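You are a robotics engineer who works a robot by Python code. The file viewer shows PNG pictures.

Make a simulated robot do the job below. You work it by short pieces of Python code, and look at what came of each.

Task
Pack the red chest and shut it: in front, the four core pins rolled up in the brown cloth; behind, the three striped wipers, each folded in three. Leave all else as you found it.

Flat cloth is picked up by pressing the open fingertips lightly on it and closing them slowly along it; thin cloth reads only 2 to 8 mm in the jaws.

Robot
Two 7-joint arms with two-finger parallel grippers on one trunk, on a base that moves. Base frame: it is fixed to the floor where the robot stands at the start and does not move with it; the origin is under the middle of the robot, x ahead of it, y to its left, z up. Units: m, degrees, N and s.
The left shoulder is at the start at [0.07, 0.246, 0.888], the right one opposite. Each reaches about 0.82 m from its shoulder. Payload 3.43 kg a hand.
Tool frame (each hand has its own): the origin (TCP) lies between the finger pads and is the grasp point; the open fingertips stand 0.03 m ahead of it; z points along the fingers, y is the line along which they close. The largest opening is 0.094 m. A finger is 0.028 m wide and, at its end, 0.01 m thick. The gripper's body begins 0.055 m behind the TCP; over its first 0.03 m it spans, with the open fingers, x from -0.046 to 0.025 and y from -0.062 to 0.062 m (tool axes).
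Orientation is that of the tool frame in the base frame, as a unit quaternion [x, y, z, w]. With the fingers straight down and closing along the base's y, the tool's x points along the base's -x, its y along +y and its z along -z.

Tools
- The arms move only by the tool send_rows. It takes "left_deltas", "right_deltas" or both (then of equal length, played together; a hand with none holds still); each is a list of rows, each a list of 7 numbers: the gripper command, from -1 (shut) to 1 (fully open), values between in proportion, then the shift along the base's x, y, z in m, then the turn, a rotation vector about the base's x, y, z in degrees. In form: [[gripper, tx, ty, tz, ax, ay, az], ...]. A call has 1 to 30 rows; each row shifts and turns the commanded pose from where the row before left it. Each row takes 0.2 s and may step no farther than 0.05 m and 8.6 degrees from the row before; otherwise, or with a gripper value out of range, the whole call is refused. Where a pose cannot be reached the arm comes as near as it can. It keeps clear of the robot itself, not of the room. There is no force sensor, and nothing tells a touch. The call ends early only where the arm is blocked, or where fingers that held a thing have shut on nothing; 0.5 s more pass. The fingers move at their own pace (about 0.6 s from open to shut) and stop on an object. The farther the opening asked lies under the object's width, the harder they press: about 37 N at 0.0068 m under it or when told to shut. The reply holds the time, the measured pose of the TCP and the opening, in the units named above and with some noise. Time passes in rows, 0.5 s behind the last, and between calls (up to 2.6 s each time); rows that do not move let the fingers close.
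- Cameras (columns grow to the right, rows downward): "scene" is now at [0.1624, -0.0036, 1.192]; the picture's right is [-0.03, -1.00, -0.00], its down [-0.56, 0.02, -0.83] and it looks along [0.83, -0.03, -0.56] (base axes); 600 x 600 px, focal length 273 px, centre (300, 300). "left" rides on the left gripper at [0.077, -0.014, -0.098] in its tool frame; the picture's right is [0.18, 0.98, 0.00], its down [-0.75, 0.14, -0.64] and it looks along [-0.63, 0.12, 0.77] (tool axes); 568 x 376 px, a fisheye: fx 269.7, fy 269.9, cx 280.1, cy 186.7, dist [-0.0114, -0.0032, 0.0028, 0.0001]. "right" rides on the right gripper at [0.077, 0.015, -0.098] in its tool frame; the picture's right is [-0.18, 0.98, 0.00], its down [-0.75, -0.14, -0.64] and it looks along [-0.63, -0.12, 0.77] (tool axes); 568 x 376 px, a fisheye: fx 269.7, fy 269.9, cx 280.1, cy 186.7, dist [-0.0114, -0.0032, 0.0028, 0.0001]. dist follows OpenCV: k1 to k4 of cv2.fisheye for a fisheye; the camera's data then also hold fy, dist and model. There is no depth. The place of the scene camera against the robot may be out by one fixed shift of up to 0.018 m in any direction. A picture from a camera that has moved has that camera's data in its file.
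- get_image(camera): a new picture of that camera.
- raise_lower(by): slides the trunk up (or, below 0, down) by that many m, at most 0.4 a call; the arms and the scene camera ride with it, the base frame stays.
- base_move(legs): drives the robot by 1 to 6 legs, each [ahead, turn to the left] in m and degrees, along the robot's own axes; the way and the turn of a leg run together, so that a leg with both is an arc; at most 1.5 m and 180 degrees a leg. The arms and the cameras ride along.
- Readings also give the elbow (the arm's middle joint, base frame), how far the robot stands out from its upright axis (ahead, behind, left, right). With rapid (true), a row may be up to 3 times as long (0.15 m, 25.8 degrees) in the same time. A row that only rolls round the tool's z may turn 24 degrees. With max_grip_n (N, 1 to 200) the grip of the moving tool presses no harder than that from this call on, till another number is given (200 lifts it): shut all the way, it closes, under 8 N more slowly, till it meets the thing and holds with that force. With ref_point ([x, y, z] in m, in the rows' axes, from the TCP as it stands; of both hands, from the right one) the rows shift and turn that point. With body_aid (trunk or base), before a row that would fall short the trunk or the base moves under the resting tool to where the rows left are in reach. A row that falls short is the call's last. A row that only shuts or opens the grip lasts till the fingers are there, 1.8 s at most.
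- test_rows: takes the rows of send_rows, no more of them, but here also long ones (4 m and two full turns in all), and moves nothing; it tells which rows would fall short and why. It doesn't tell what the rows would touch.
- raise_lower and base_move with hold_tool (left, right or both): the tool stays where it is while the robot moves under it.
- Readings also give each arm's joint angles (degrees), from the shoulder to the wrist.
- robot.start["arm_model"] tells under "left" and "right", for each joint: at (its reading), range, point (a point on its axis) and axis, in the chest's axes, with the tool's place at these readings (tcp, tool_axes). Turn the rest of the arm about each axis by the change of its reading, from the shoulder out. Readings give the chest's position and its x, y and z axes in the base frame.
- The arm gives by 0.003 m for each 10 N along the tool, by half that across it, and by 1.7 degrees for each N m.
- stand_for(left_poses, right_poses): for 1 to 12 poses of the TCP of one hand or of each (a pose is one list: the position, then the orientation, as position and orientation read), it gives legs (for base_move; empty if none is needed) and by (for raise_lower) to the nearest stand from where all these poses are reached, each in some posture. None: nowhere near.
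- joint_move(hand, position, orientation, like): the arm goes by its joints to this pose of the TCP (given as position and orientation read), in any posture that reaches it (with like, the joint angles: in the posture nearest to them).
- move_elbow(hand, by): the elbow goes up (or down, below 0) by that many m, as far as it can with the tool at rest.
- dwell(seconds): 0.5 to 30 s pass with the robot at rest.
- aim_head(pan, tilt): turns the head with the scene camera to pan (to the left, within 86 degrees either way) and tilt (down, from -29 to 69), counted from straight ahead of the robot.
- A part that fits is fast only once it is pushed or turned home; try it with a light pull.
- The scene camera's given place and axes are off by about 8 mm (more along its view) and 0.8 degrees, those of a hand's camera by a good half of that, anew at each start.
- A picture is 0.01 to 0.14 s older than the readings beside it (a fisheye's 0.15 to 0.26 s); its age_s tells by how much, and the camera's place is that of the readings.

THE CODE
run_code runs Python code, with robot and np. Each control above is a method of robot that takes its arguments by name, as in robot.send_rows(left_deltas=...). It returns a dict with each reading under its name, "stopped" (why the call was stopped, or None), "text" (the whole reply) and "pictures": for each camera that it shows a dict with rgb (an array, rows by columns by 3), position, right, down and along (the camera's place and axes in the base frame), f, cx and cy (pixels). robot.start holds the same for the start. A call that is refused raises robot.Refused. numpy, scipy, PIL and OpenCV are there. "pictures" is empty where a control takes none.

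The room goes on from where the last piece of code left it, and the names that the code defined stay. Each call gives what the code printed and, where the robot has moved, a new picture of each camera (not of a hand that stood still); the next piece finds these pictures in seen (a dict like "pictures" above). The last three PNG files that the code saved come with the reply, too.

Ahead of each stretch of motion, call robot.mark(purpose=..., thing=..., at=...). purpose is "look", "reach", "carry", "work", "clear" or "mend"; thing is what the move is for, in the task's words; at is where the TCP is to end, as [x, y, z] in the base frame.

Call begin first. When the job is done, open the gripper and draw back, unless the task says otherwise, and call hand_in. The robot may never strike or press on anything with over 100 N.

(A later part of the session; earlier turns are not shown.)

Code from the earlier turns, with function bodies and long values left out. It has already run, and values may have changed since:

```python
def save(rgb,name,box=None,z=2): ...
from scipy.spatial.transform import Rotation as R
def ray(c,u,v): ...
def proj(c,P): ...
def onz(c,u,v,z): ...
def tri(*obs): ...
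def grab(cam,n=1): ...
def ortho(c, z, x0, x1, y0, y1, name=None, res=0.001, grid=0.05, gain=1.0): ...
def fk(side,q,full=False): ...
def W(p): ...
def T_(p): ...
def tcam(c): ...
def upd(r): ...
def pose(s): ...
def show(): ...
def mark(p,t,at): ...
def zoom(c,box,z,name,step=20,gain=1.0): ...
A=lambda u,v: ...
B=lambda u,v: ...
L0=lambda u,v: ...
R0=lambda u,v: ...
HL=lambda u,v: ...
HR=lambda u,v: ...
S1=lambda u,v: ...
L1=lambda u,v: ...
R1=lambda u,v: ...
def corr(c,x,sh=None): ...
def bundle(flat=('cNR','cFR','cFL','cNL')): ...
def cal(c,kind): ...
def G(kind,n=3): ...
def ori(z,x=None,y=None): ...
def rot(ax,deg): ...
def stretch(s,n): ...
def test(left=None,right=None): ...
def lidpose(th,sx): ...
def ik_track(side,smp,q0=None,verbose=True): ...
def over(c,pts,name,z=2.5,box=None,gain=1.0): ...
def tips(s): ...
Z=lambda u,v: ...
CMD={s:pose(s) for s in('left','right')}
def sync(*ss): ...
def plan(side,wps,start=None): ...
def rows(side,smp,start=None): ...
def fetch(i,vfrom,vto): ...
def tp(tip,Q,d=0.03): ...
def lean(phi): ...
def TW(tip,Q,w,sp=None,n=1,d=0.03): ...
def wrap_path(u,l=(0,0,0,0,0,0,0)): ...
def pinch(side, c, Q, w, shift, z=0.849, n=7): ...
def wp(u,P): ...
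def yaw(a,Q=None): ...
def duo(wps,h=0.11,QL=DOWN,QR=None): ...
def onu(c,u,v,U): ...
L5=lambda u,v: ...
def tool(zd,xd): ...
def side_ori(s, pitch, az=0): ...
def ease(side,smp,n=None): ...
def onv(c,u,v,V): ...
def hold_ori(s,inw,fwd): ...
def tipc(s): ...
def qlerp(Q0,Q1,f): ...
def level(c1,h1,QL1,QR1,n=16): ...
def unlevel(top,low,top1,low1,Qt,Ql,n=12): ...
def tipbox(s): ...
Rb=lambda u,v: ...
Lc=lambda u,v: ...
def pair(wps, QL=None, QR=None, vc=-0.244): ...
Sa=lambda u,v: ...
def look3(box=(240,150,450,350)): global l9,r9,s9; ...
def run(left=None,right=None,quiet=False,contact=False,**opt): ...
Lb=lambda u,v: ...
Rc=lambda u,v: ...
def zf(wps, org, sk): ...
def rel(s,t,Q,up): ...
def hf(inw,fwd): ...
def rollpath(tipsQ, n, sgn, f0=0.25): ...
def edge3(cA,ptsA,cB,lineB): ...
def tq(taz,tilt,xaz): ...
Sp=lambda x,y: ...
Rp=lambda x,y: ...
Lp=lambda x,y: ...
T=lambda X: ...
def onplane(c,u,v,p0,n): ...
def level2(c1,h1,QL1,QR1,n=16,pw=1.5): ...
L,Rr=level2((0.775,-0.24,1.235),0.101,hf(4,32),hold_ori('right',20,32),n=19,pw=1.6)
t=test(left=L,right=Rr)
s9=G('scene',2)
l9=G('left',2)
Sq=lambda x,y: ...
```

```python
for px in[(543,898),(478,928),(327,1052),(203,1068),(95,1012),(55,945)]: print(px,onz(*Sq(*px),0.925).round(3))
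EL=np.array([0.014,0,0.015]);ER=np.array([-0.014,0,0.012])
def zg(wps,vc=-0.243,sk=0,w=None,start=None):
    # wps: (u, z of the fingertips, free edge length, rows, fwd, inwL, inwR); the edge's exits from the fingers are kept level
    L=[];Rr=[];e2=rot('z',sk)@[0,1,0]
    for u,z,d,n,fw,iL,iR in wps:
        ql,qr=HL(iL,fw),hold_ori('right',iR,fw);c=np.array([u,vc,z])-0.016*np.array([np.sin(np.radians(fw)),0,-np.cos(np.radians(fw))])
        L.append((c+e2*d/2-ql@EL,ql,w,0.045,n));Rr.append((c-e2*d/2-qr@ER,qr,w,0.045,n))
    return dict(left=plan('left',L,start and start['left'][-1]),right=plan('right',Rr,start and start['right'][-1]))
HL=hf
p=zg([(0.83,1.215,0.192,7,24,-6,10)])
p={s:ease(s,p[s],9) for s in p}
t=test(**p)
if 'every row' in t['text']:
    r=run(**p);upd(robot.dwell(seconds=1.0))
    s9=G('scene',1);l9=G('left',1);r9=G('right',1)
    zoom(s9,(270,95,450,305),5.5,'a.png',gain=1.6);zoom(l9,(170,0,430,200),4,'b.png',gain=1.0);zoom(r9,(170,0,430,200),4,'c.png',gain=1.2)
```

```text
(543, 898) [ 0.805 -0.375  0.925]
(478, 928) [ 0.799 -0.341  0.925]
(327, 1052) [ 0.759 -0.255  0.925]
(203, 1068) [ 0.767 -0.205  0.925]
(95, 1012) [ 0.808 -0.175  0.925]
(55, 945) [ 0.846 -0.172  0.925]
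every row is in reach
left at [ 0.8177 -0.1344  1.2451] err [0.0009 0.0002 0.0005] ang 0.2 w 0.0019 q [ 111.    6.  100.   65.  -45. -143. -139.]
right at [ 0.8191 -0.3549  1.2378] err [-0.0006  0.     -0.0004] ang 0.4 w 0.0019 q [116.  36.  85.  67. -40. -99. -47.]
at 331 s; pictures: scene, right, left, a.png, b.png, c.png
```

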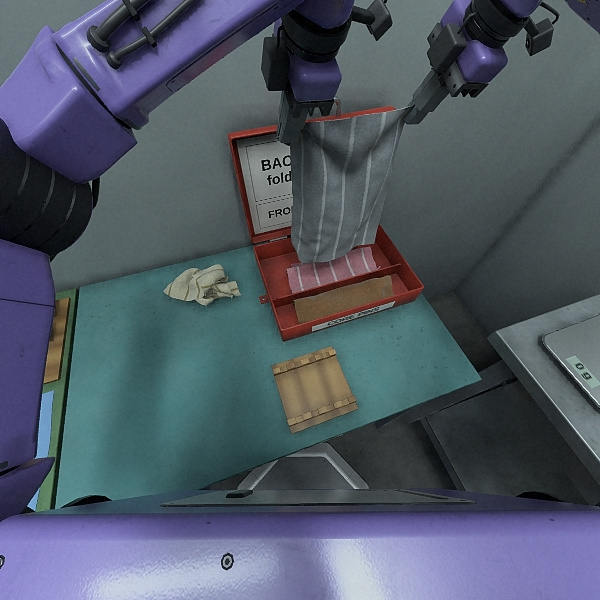

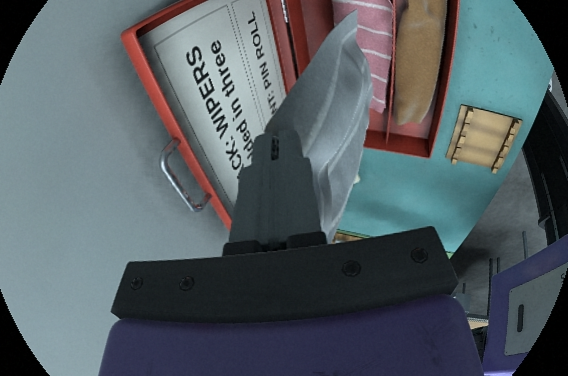

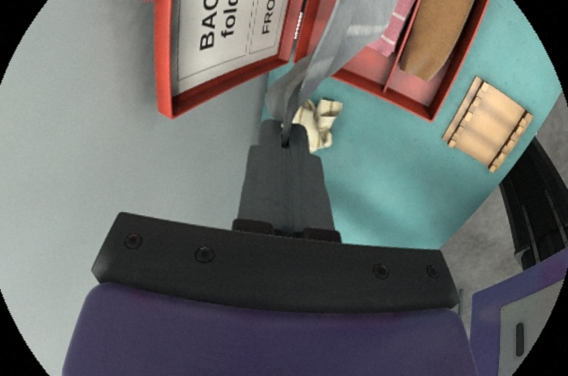

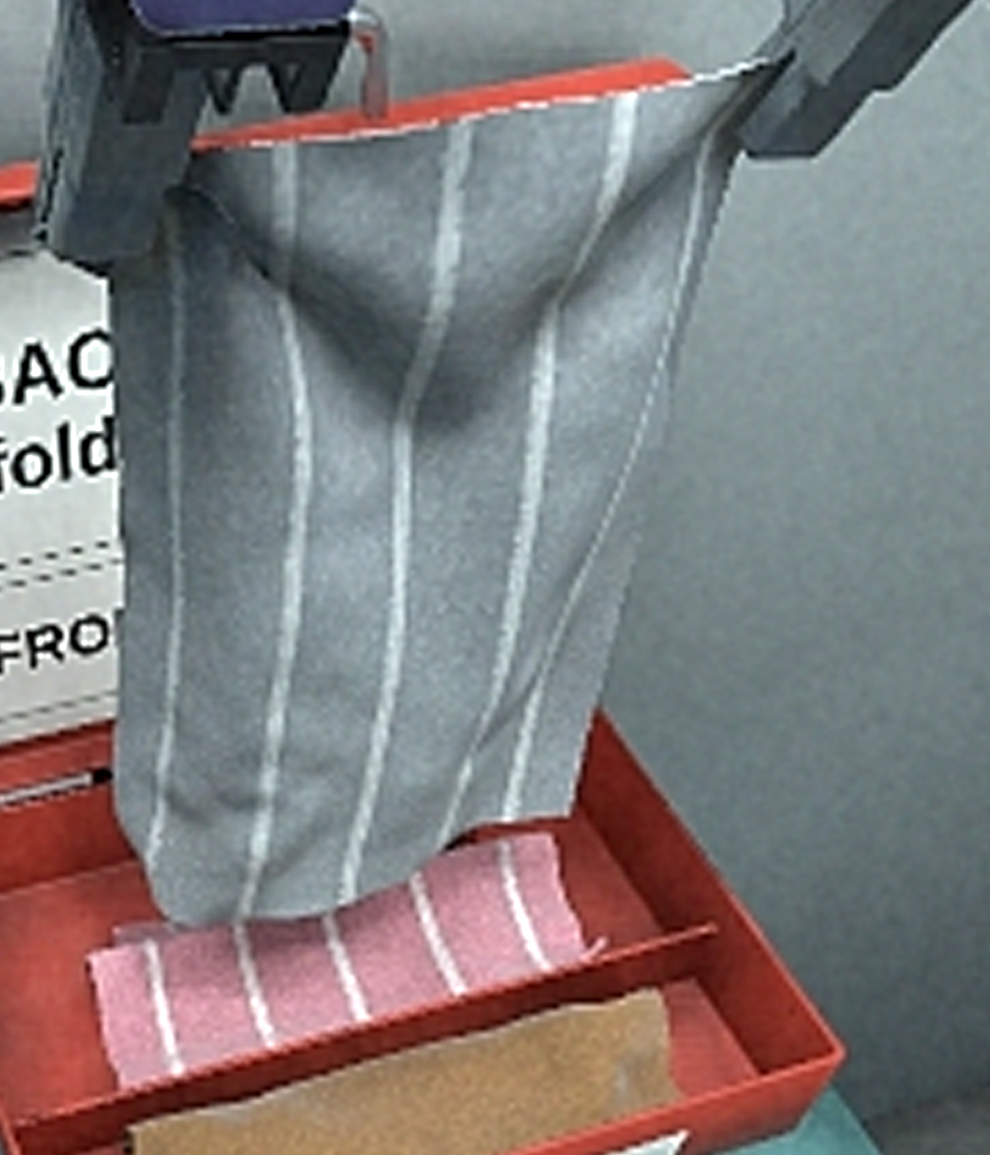

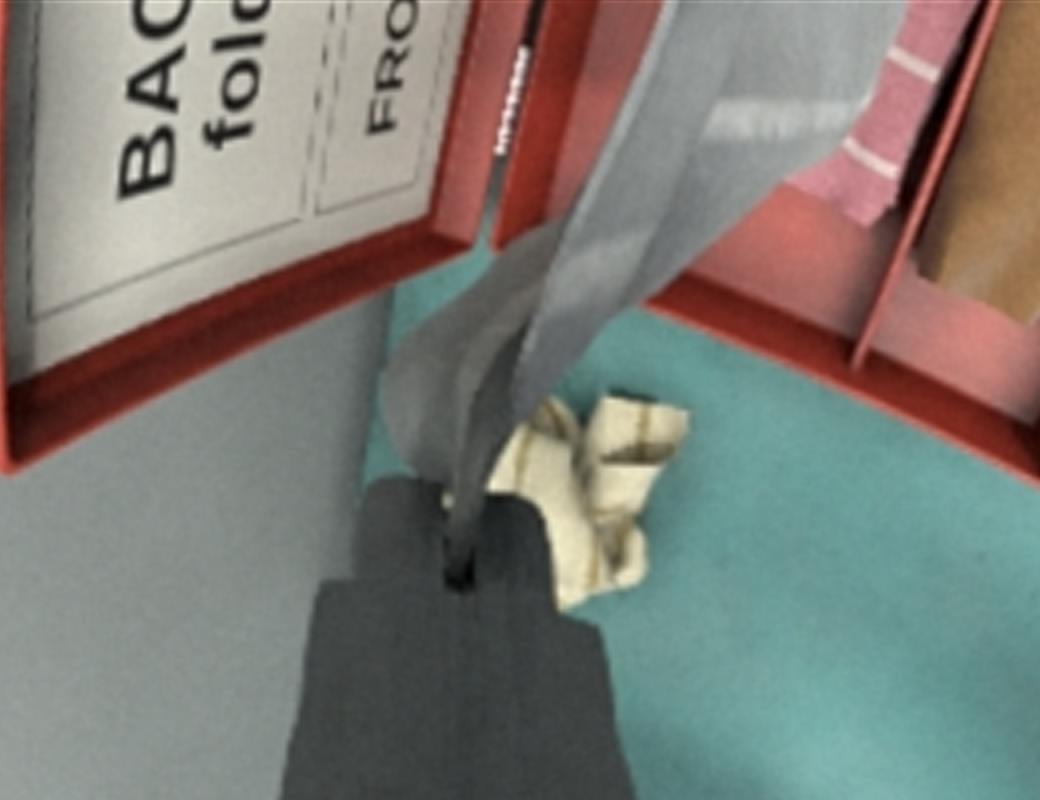

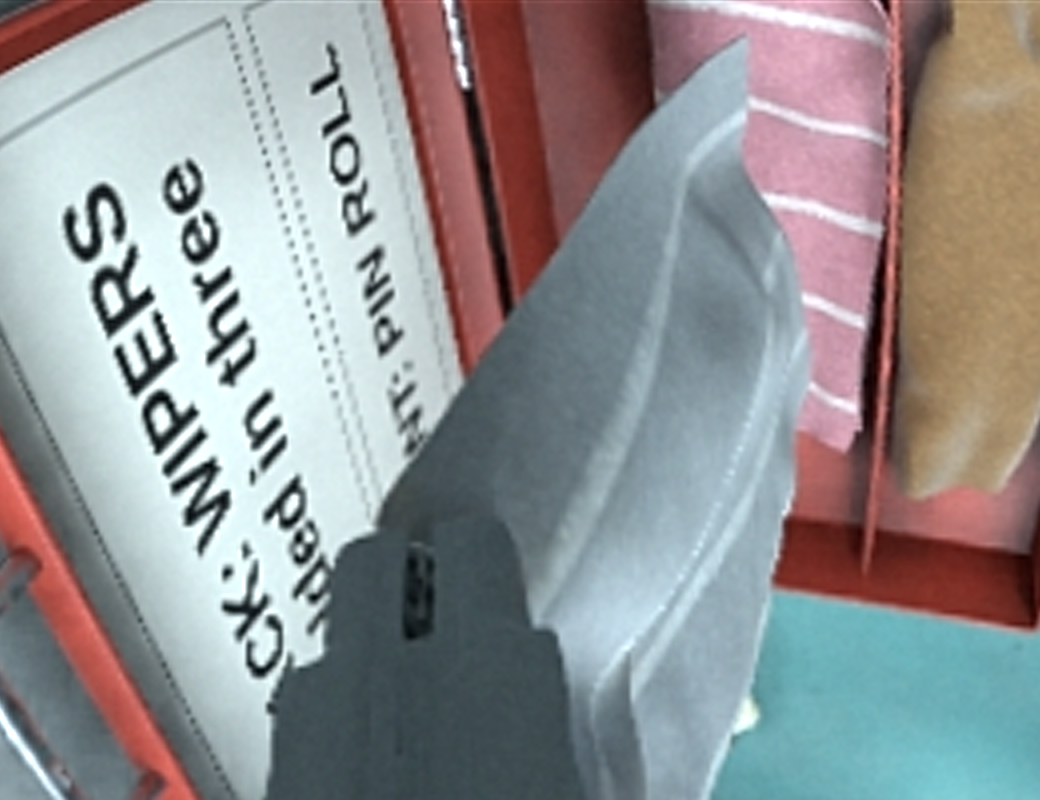

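```python
Sq=lambda x,y:(s9,270+x/5.5,95+y/5.5);Rp=lambda x,y:(r9,170+x/4,y/4)
for a,b in[((570,812),(747,35)),((510,822),(742,118)),((443,848),(782,232)),((347,905),(803,335))]: print(tri(Sq(*a),Rp(*b)))
for px in[(243,920),(185,925),(150,870),(117,820)]: print(px,onz(*Sq(*px),0.905).round(3))
tp_=[onz(*Sq(*px),1.231) for px in[(190,150),(283,143),(460,123),(627,95),(790,55)]];print(np.round(tp_,3))
print(pose('left')[0]+pose('left')[1]@EL,pose('right')[0]+pose('right')[1]@ER)
```

```text
(array([ 0.8309, -0.3563,  0.9147]), [0.0014, 0.0014])
(array([ 0.8335, -0.3248,  0.9172]), [0.0026, 0.0026])
(array([ 0.8194, -0.2828,  0.9281]), [0.002, 0.002])
(array([ 0.8119, -0.2332,  0.9171]), [0.0031, 0.0031])
(243, 920) [ 0.825 -0.191  0.905]
(185, 925) [ 0.831 -0.165  0.905]
(150, 870) [ 0.867 -0.16   0.905]
(117, 820) [ 0.902 -0.156  0.905]
[[ 0.83  -0.162  1.231]
 [ 0.826 -0.188  1.231]
 [ 0.82  -0.238  1.231]
 [ 0.82  -0.29   1.231]
 [ 0.827 -0.346  1.231]]
[ 0.8245 -0.147   1.2301] [ 0.823  -0.3389  1.2292]
at 331 s; pictures: none, as the robot has not moved
```

```python
p=zg([(0.862,1.172,0.193,4,27,-6,10),(0.915,1.158,0.193,4,33,-6,10),(0.928,1.135,0.193,2,34,-6,10)])
p={s:ease(s,p[s],14) for s in p}
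t=test(**p)
if 'every row' in t['text']:
    mark('work','grey striped wiper, folded in three',p['left'][-1][0])
    r=run(**p)
    s9=G('scene',1);l9=G('left',1);r9=G('right',1)
    zoom(s9,(250,115,430,315),5.5,'a.png',gain=1.6);zoom(l9,(170,0,430,200),4,'b.png',gain=1.0);zoom(r9,(170,0,430,200),4,'c.png',gain=1.2)
```

```text
every row is in reach
left at [ 0.9108 -0.1348  1.1622] err [ 0.0009 -0.0007  0.0004] ang 0.3 w 0.0019 q [  97.    6.  103.   61.  -82. -124. -158.]
right at [ 0.9128 -0.3552  1.1554] err [-0.001   0.0002 -0.0006] ang 0.5 w 0.0019 q [104.  27.  86.  54. -54. -76. -63.]
at 335 s; pictures: scene, right, left, a.png, b.png, c.png
```

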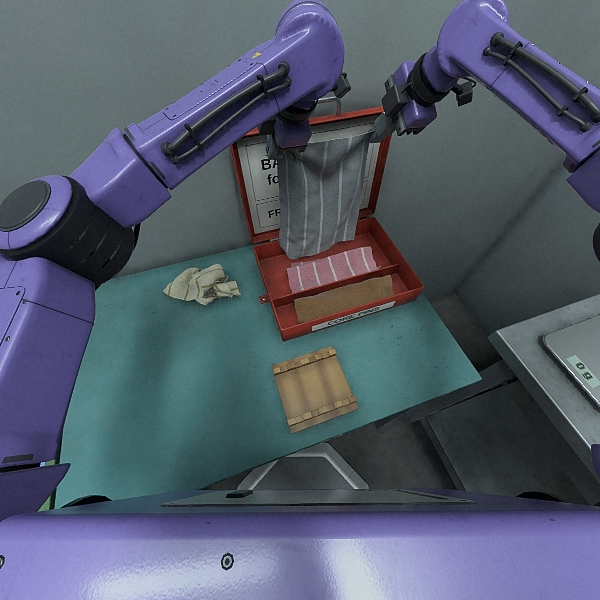

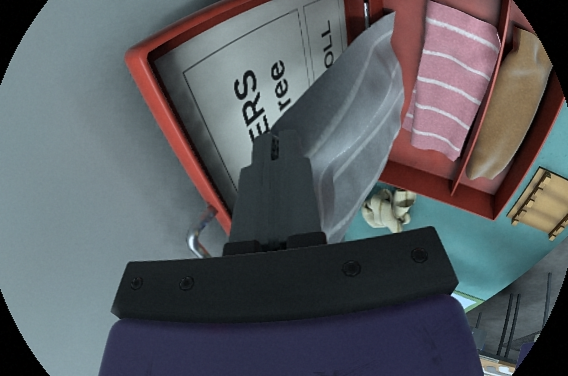

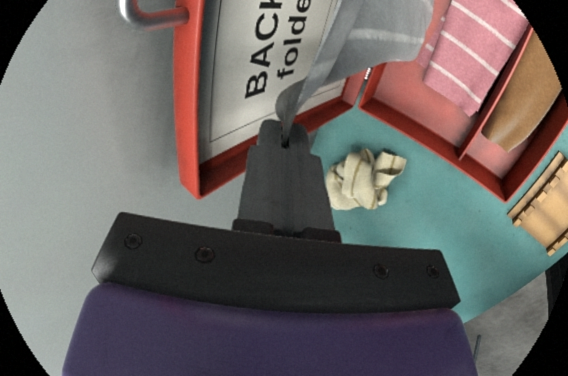

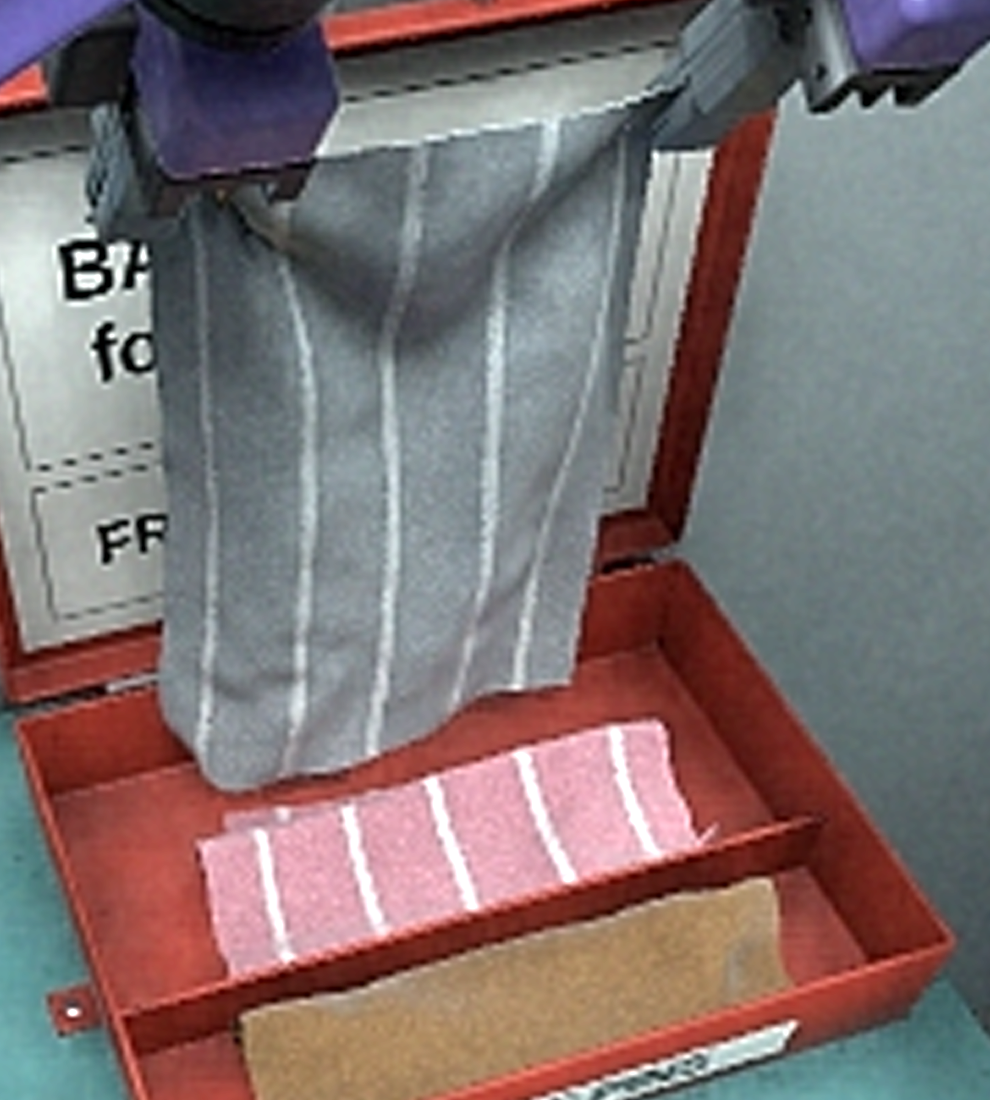

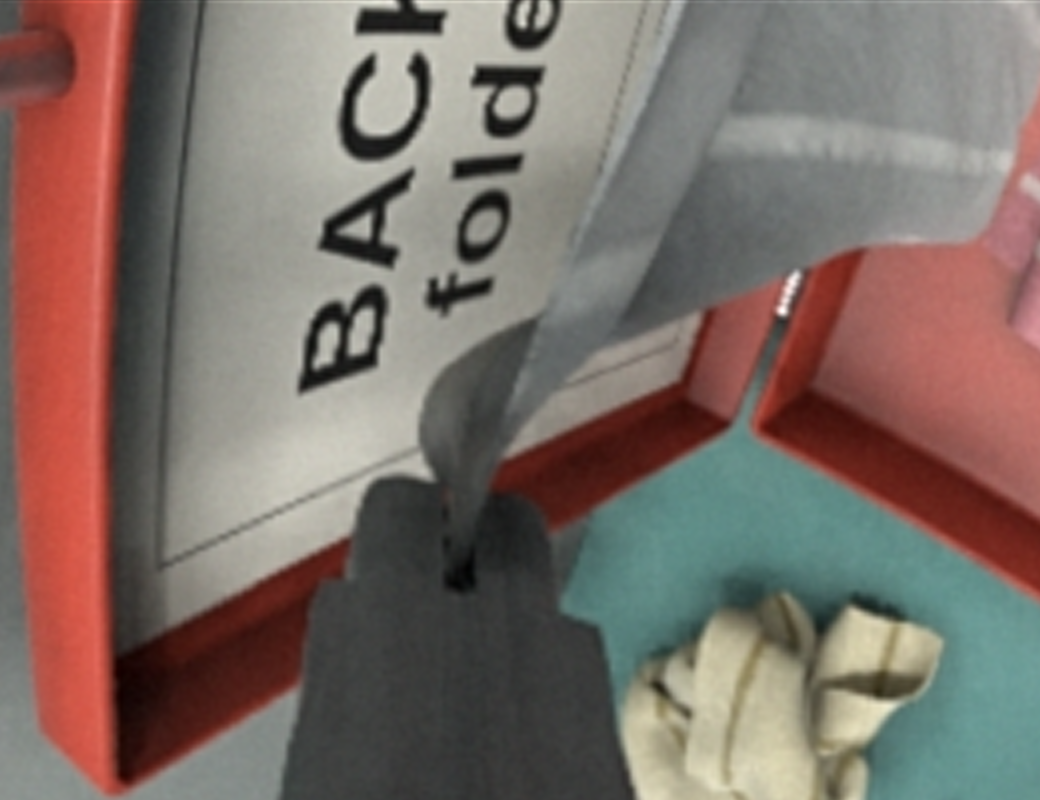

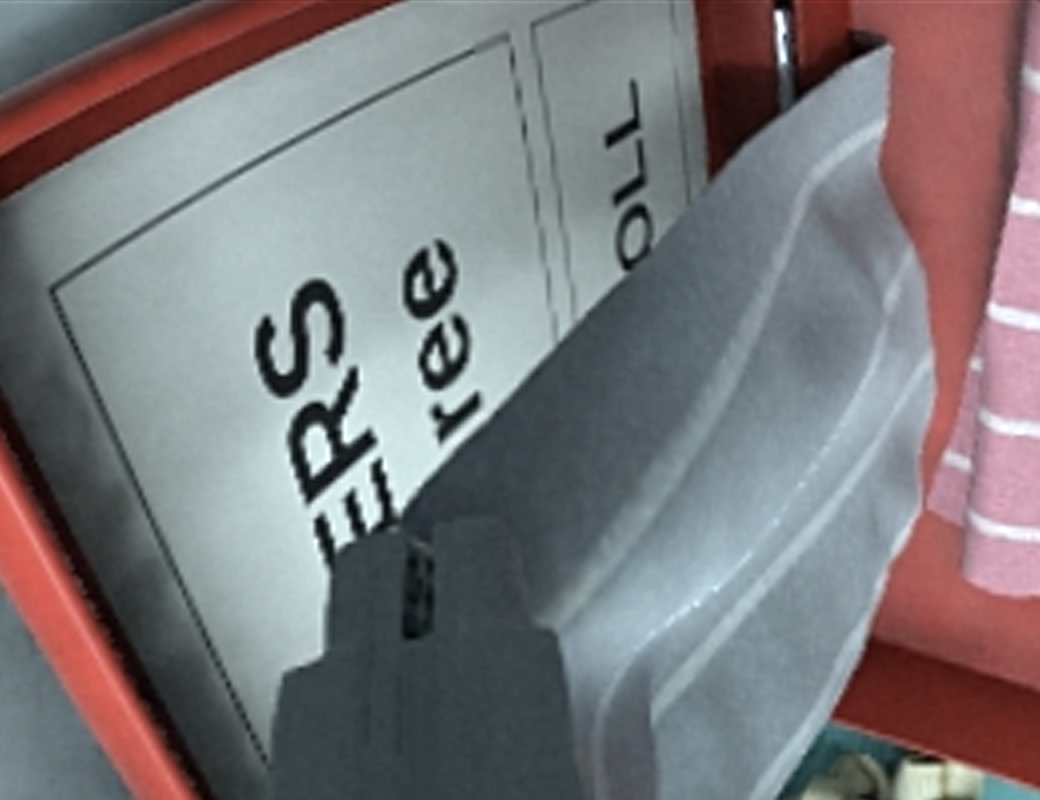

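```python
s9=G('scene',3);r9=G('right',2);l9=G('left',2)
zoom(s9,(265,205,385,285),10,'a.png',gain=1.6);zoom(r9,(320,0,440,160),7,'b.png',gain=1.2);zoom(l9,(330,0,470,100),8,'c.png',gain=1.0)
```

```text
at 335 s; pictures: a.png, b.png, c.png
```

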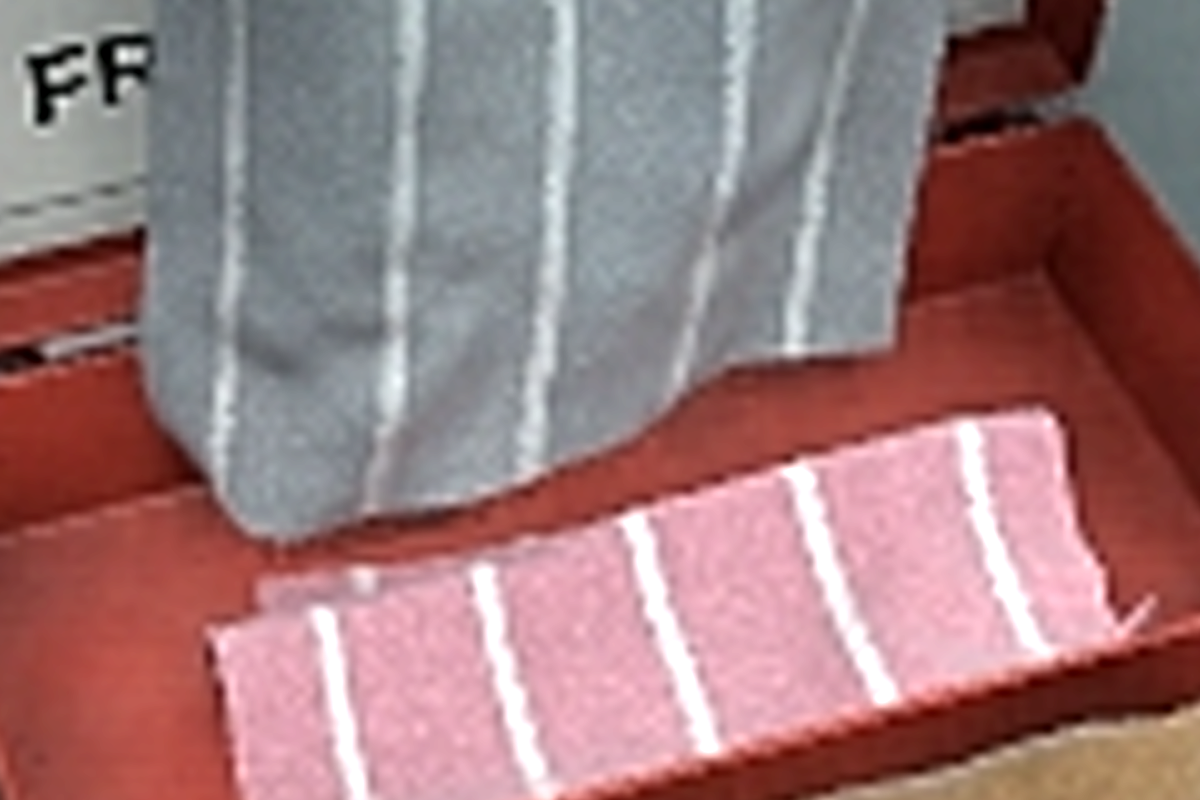

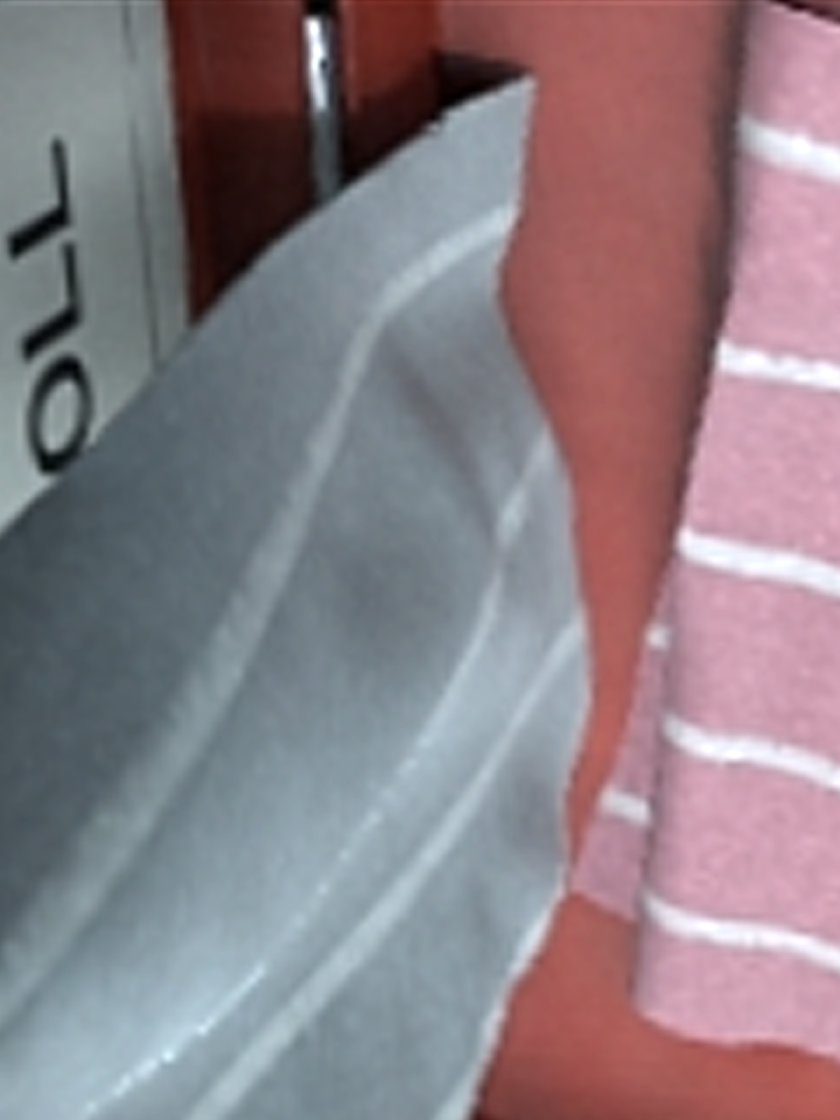

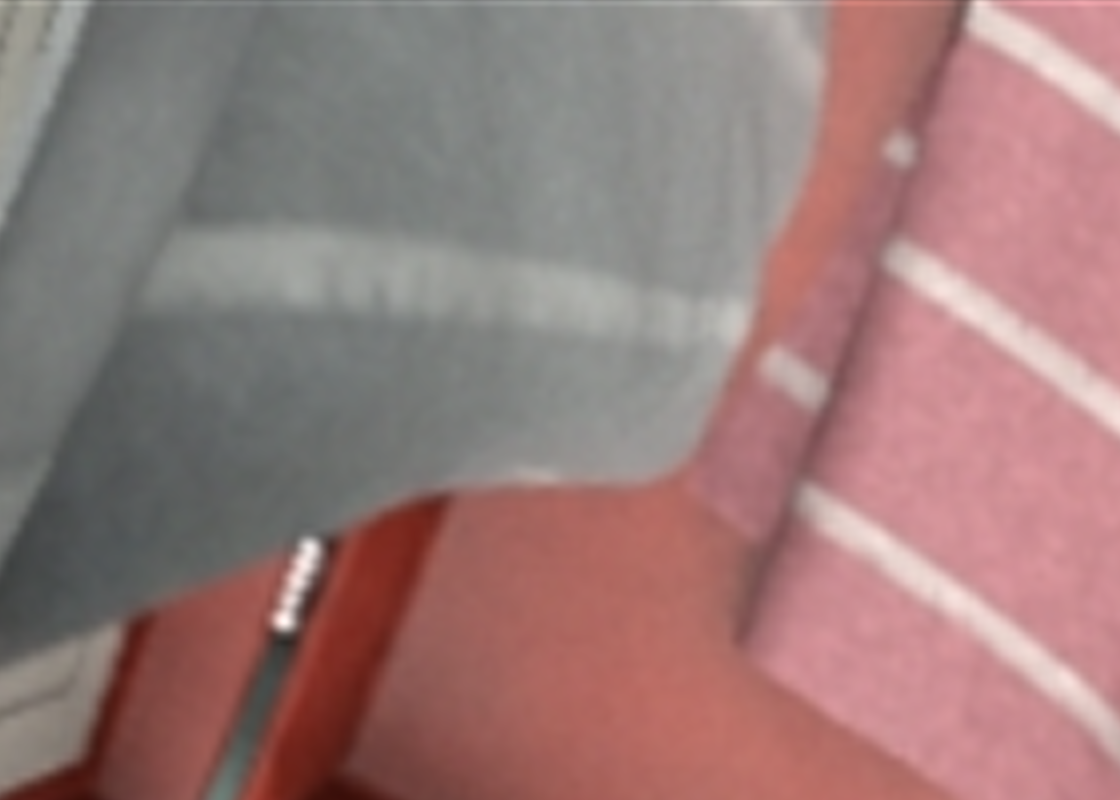

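```python
Sq=lambda x,y:(s9,265+x/10,205+y/10);Rp=lambda x,y:(r9,320+x/7,y/7);Lp=lambda x,y:(l9,330+x/8,y/8)
for o in[(Sq(893,348),Rp(532,78)),(Sq(793,352),Rp(512,218)),(Sq(680,392),Rp(552,432)),(Sq(528,473),Rp(582,625),Lp(820,85)),(Sq(370,513),Lp(750,325)),(Sq(220,480),Lp(540,478))]: print(tri(*o))
p=zg([(0.912,1.119,0.193,2,31,-6,10),(0.883,1.098,0.193,3,27,-6,10),(0.852,1.071,0.193,3,22,-6,10),(0.826,1.040,0.193,3,18,-6,10)])
p={s:ease(s,p[s],14) for s in p}
t=test(**p)
```

```text
(array([ 0.9239, -0.3583,  0.8342]), [0.0019, 0.0019])
(array([ 0.9281, -0.3276,  0.8378]), [0.001, 0.001])
(array([ 0.9164, -0.2848,  0.8473]), [0.0015, 0.0015])
(array([ 0.9081, -0.2333,  0.8382]), [0.0026, 0.0014, 0.0028])
(array([ 0.903 , -0.1847,  0.8445]), [0.0011, 0.0011])
(array([ 0.9249, -0.1444,  0.8511]), [0.004, 0.004])
every row is in reach
at 335 s; pictures: scene
```

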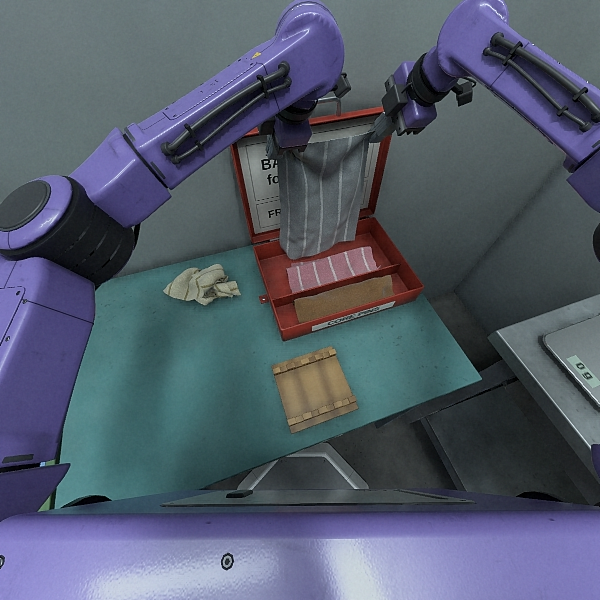

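```python
p=zg([(0.927,1.117,0.193,2,34,-6,10),(0.904,1.102,0.193,2,30,-6,10),(0.877,1.083,0.193,2,26,-6,10),(0.850,1.060,0.193,2,22,-6,10),(0.828,1.036,0.193,2,18,-6,10)])
p={s:ease(s,p[s],15) for s in p}
t=test(**p)
if 'every row' in t['text']:
    mark('work','grey striped wiper, folded in three',p['left'][-1][0])
    r=run(**p)
    s9=G('scene',2);l9=G('left',1);r9=G('right',1)
    zoom(s9,(250,150,430,330),6,'a.png',gain=1.6);zoom(l9,(170,0,430,200),4,'b.png',gain=1.0);zoom(r9,(170,0,430,200),4,'c.png',gain=1.2)
```

```text
every row is in reach
left at [ 0.8189 -0.134   1.0672] err [0.0009 0.0002 0.0004] ang 0.2 w 0.0019 q [  90.   11.   99.   78.  -64. -129. -142.]
right at [ 0.8191 -0.3547  1.0604] err [-0.001   0.0007  0.0003] ang 0.5 w 0.0019 q [103.  40.  79.  76. -51. -82. -52.]
at 339 s; pictures: scene, right, left, a.png, b.png, c.png
```

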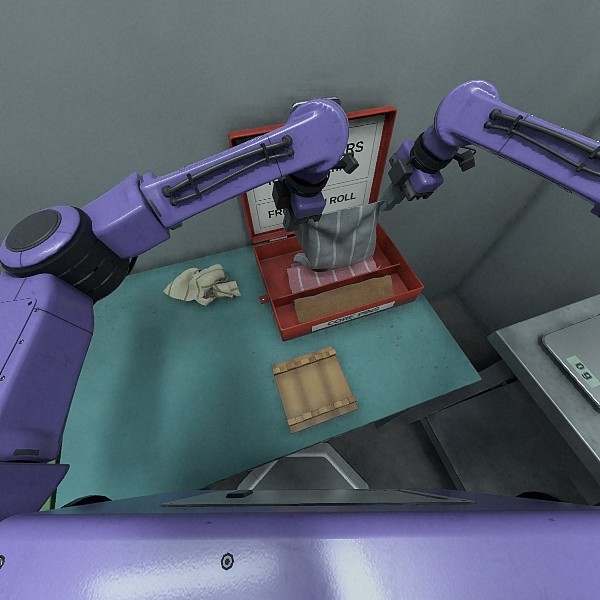

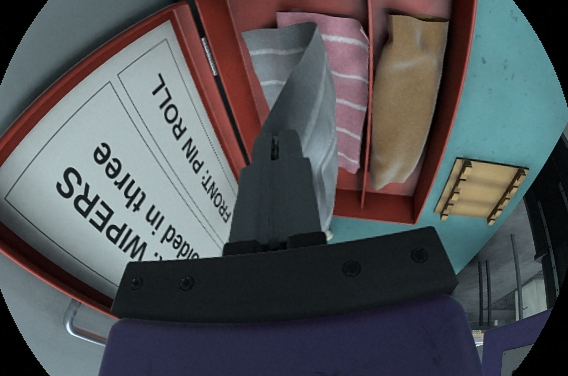

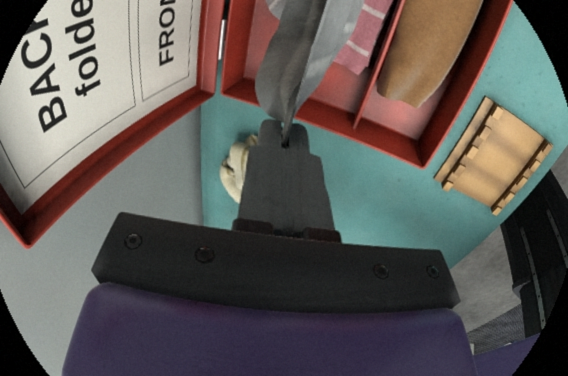

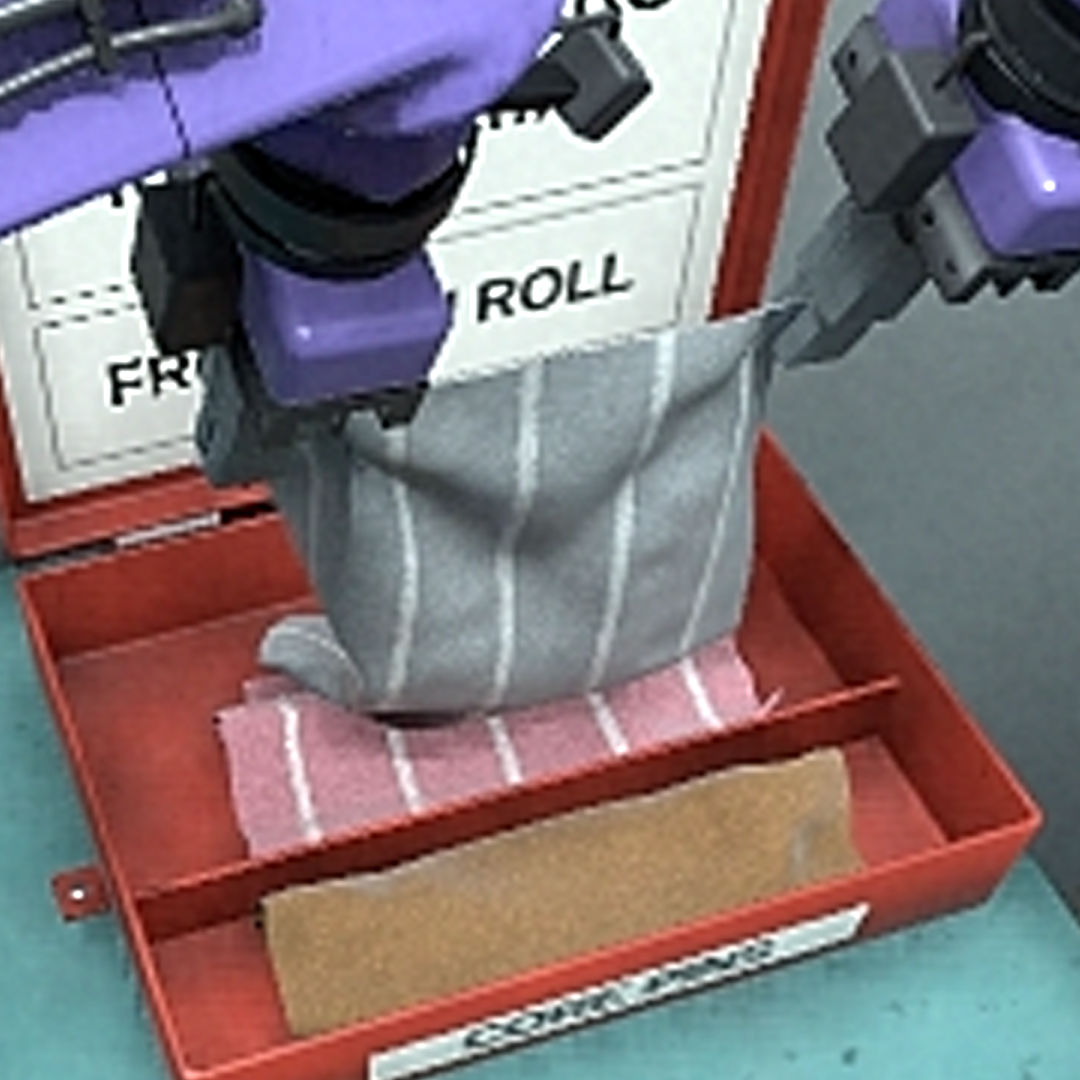

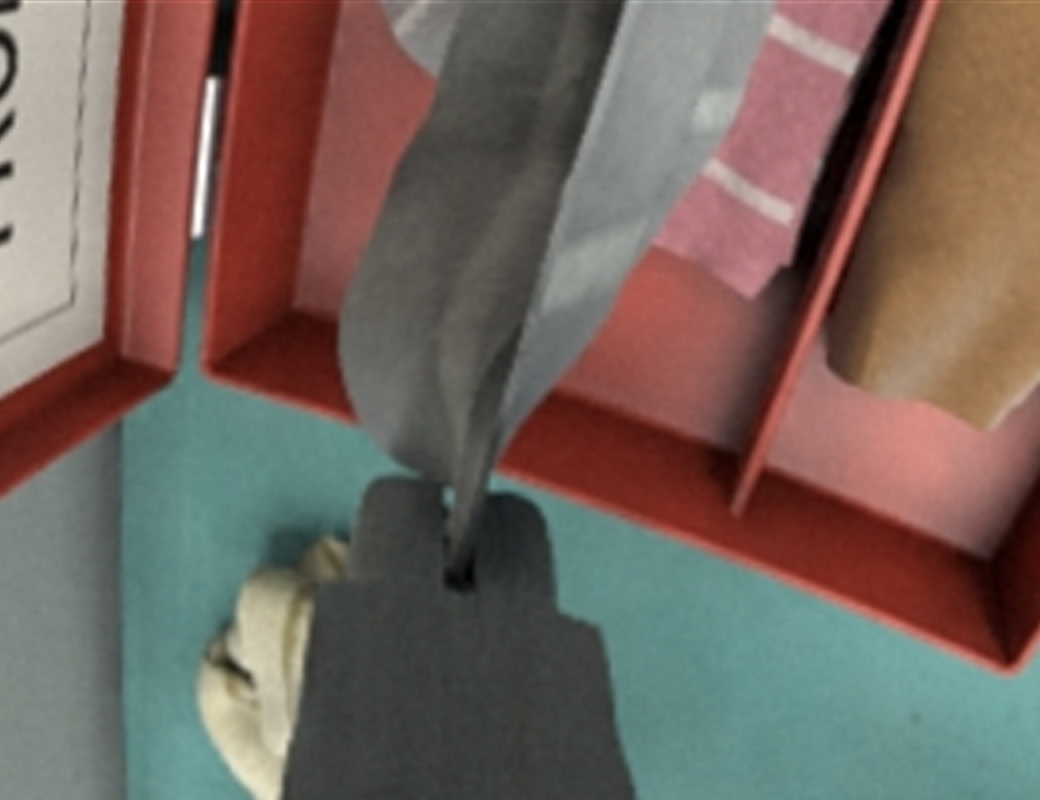

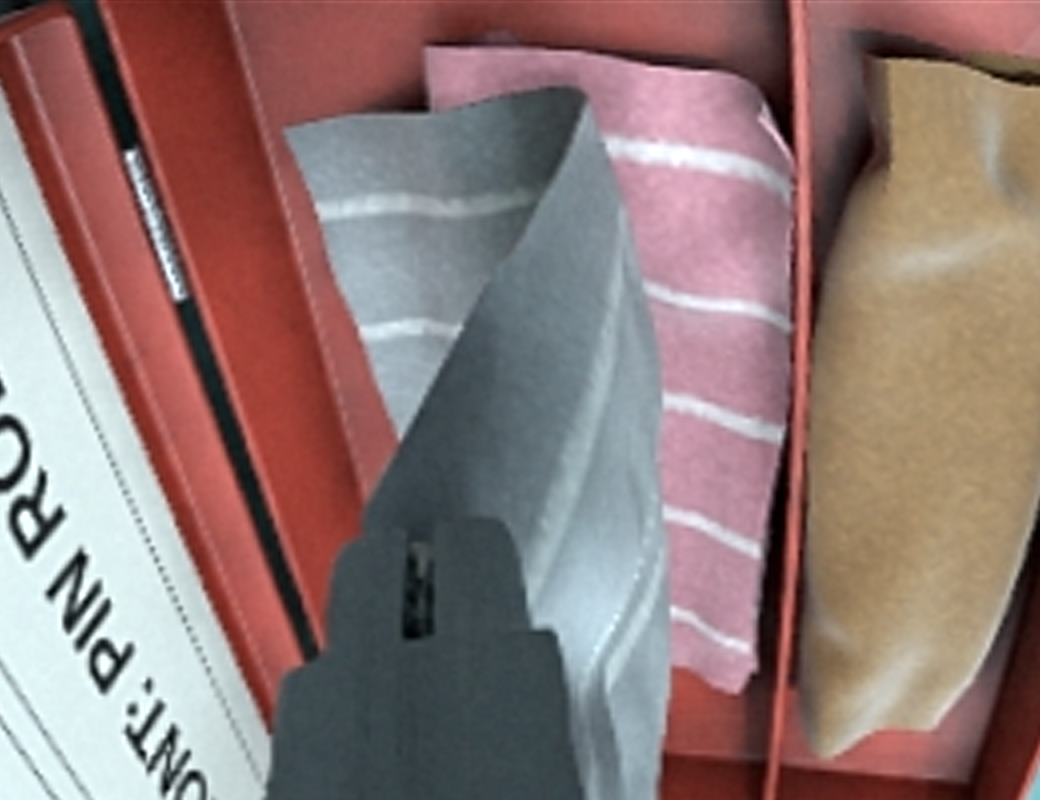

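```python
TWL=25
HL=lambda i,f: hf(i,f)@R.from_euler('z',-TWL,degrees=True).as_matrix()
p=zg([(0.822,1.034,0.193,5,13,-19,4)])
p={s:ease(s,p[s],7) for s in p}
t=test(**p)
if 'every row' in t['text']:
    r=run(**p)
    s9=G('scene',2);l9=G('left',1);r9=G('right',1)
    zoom(s9,(250,150,430,330),6,'a.png',gain=1.6);zoom(l9,(170,0,430,200),4,'b.png',gain=1.0);zoom(r9,(170,0,430,200),4,'c.png',gain=1.2)
```

```text
every row is in reach
left at [ 0.8095 -0.1392  1.067 ] err [0.001  0.0002 0.0009] ang 0.2 w 0.0019 q [  98.    1.   88.   62.  -45. -138. -113.]
right at [ 0.8152 -0.3539  1.0598] err [-0.0008  0.0004 -0.0005] ang 0.4 w 0.0019 q [106.  36.  75.  75. -50. -89. -46.]
at 341 s; pictures: scene, right, left, a.png, b.png, c.png
```

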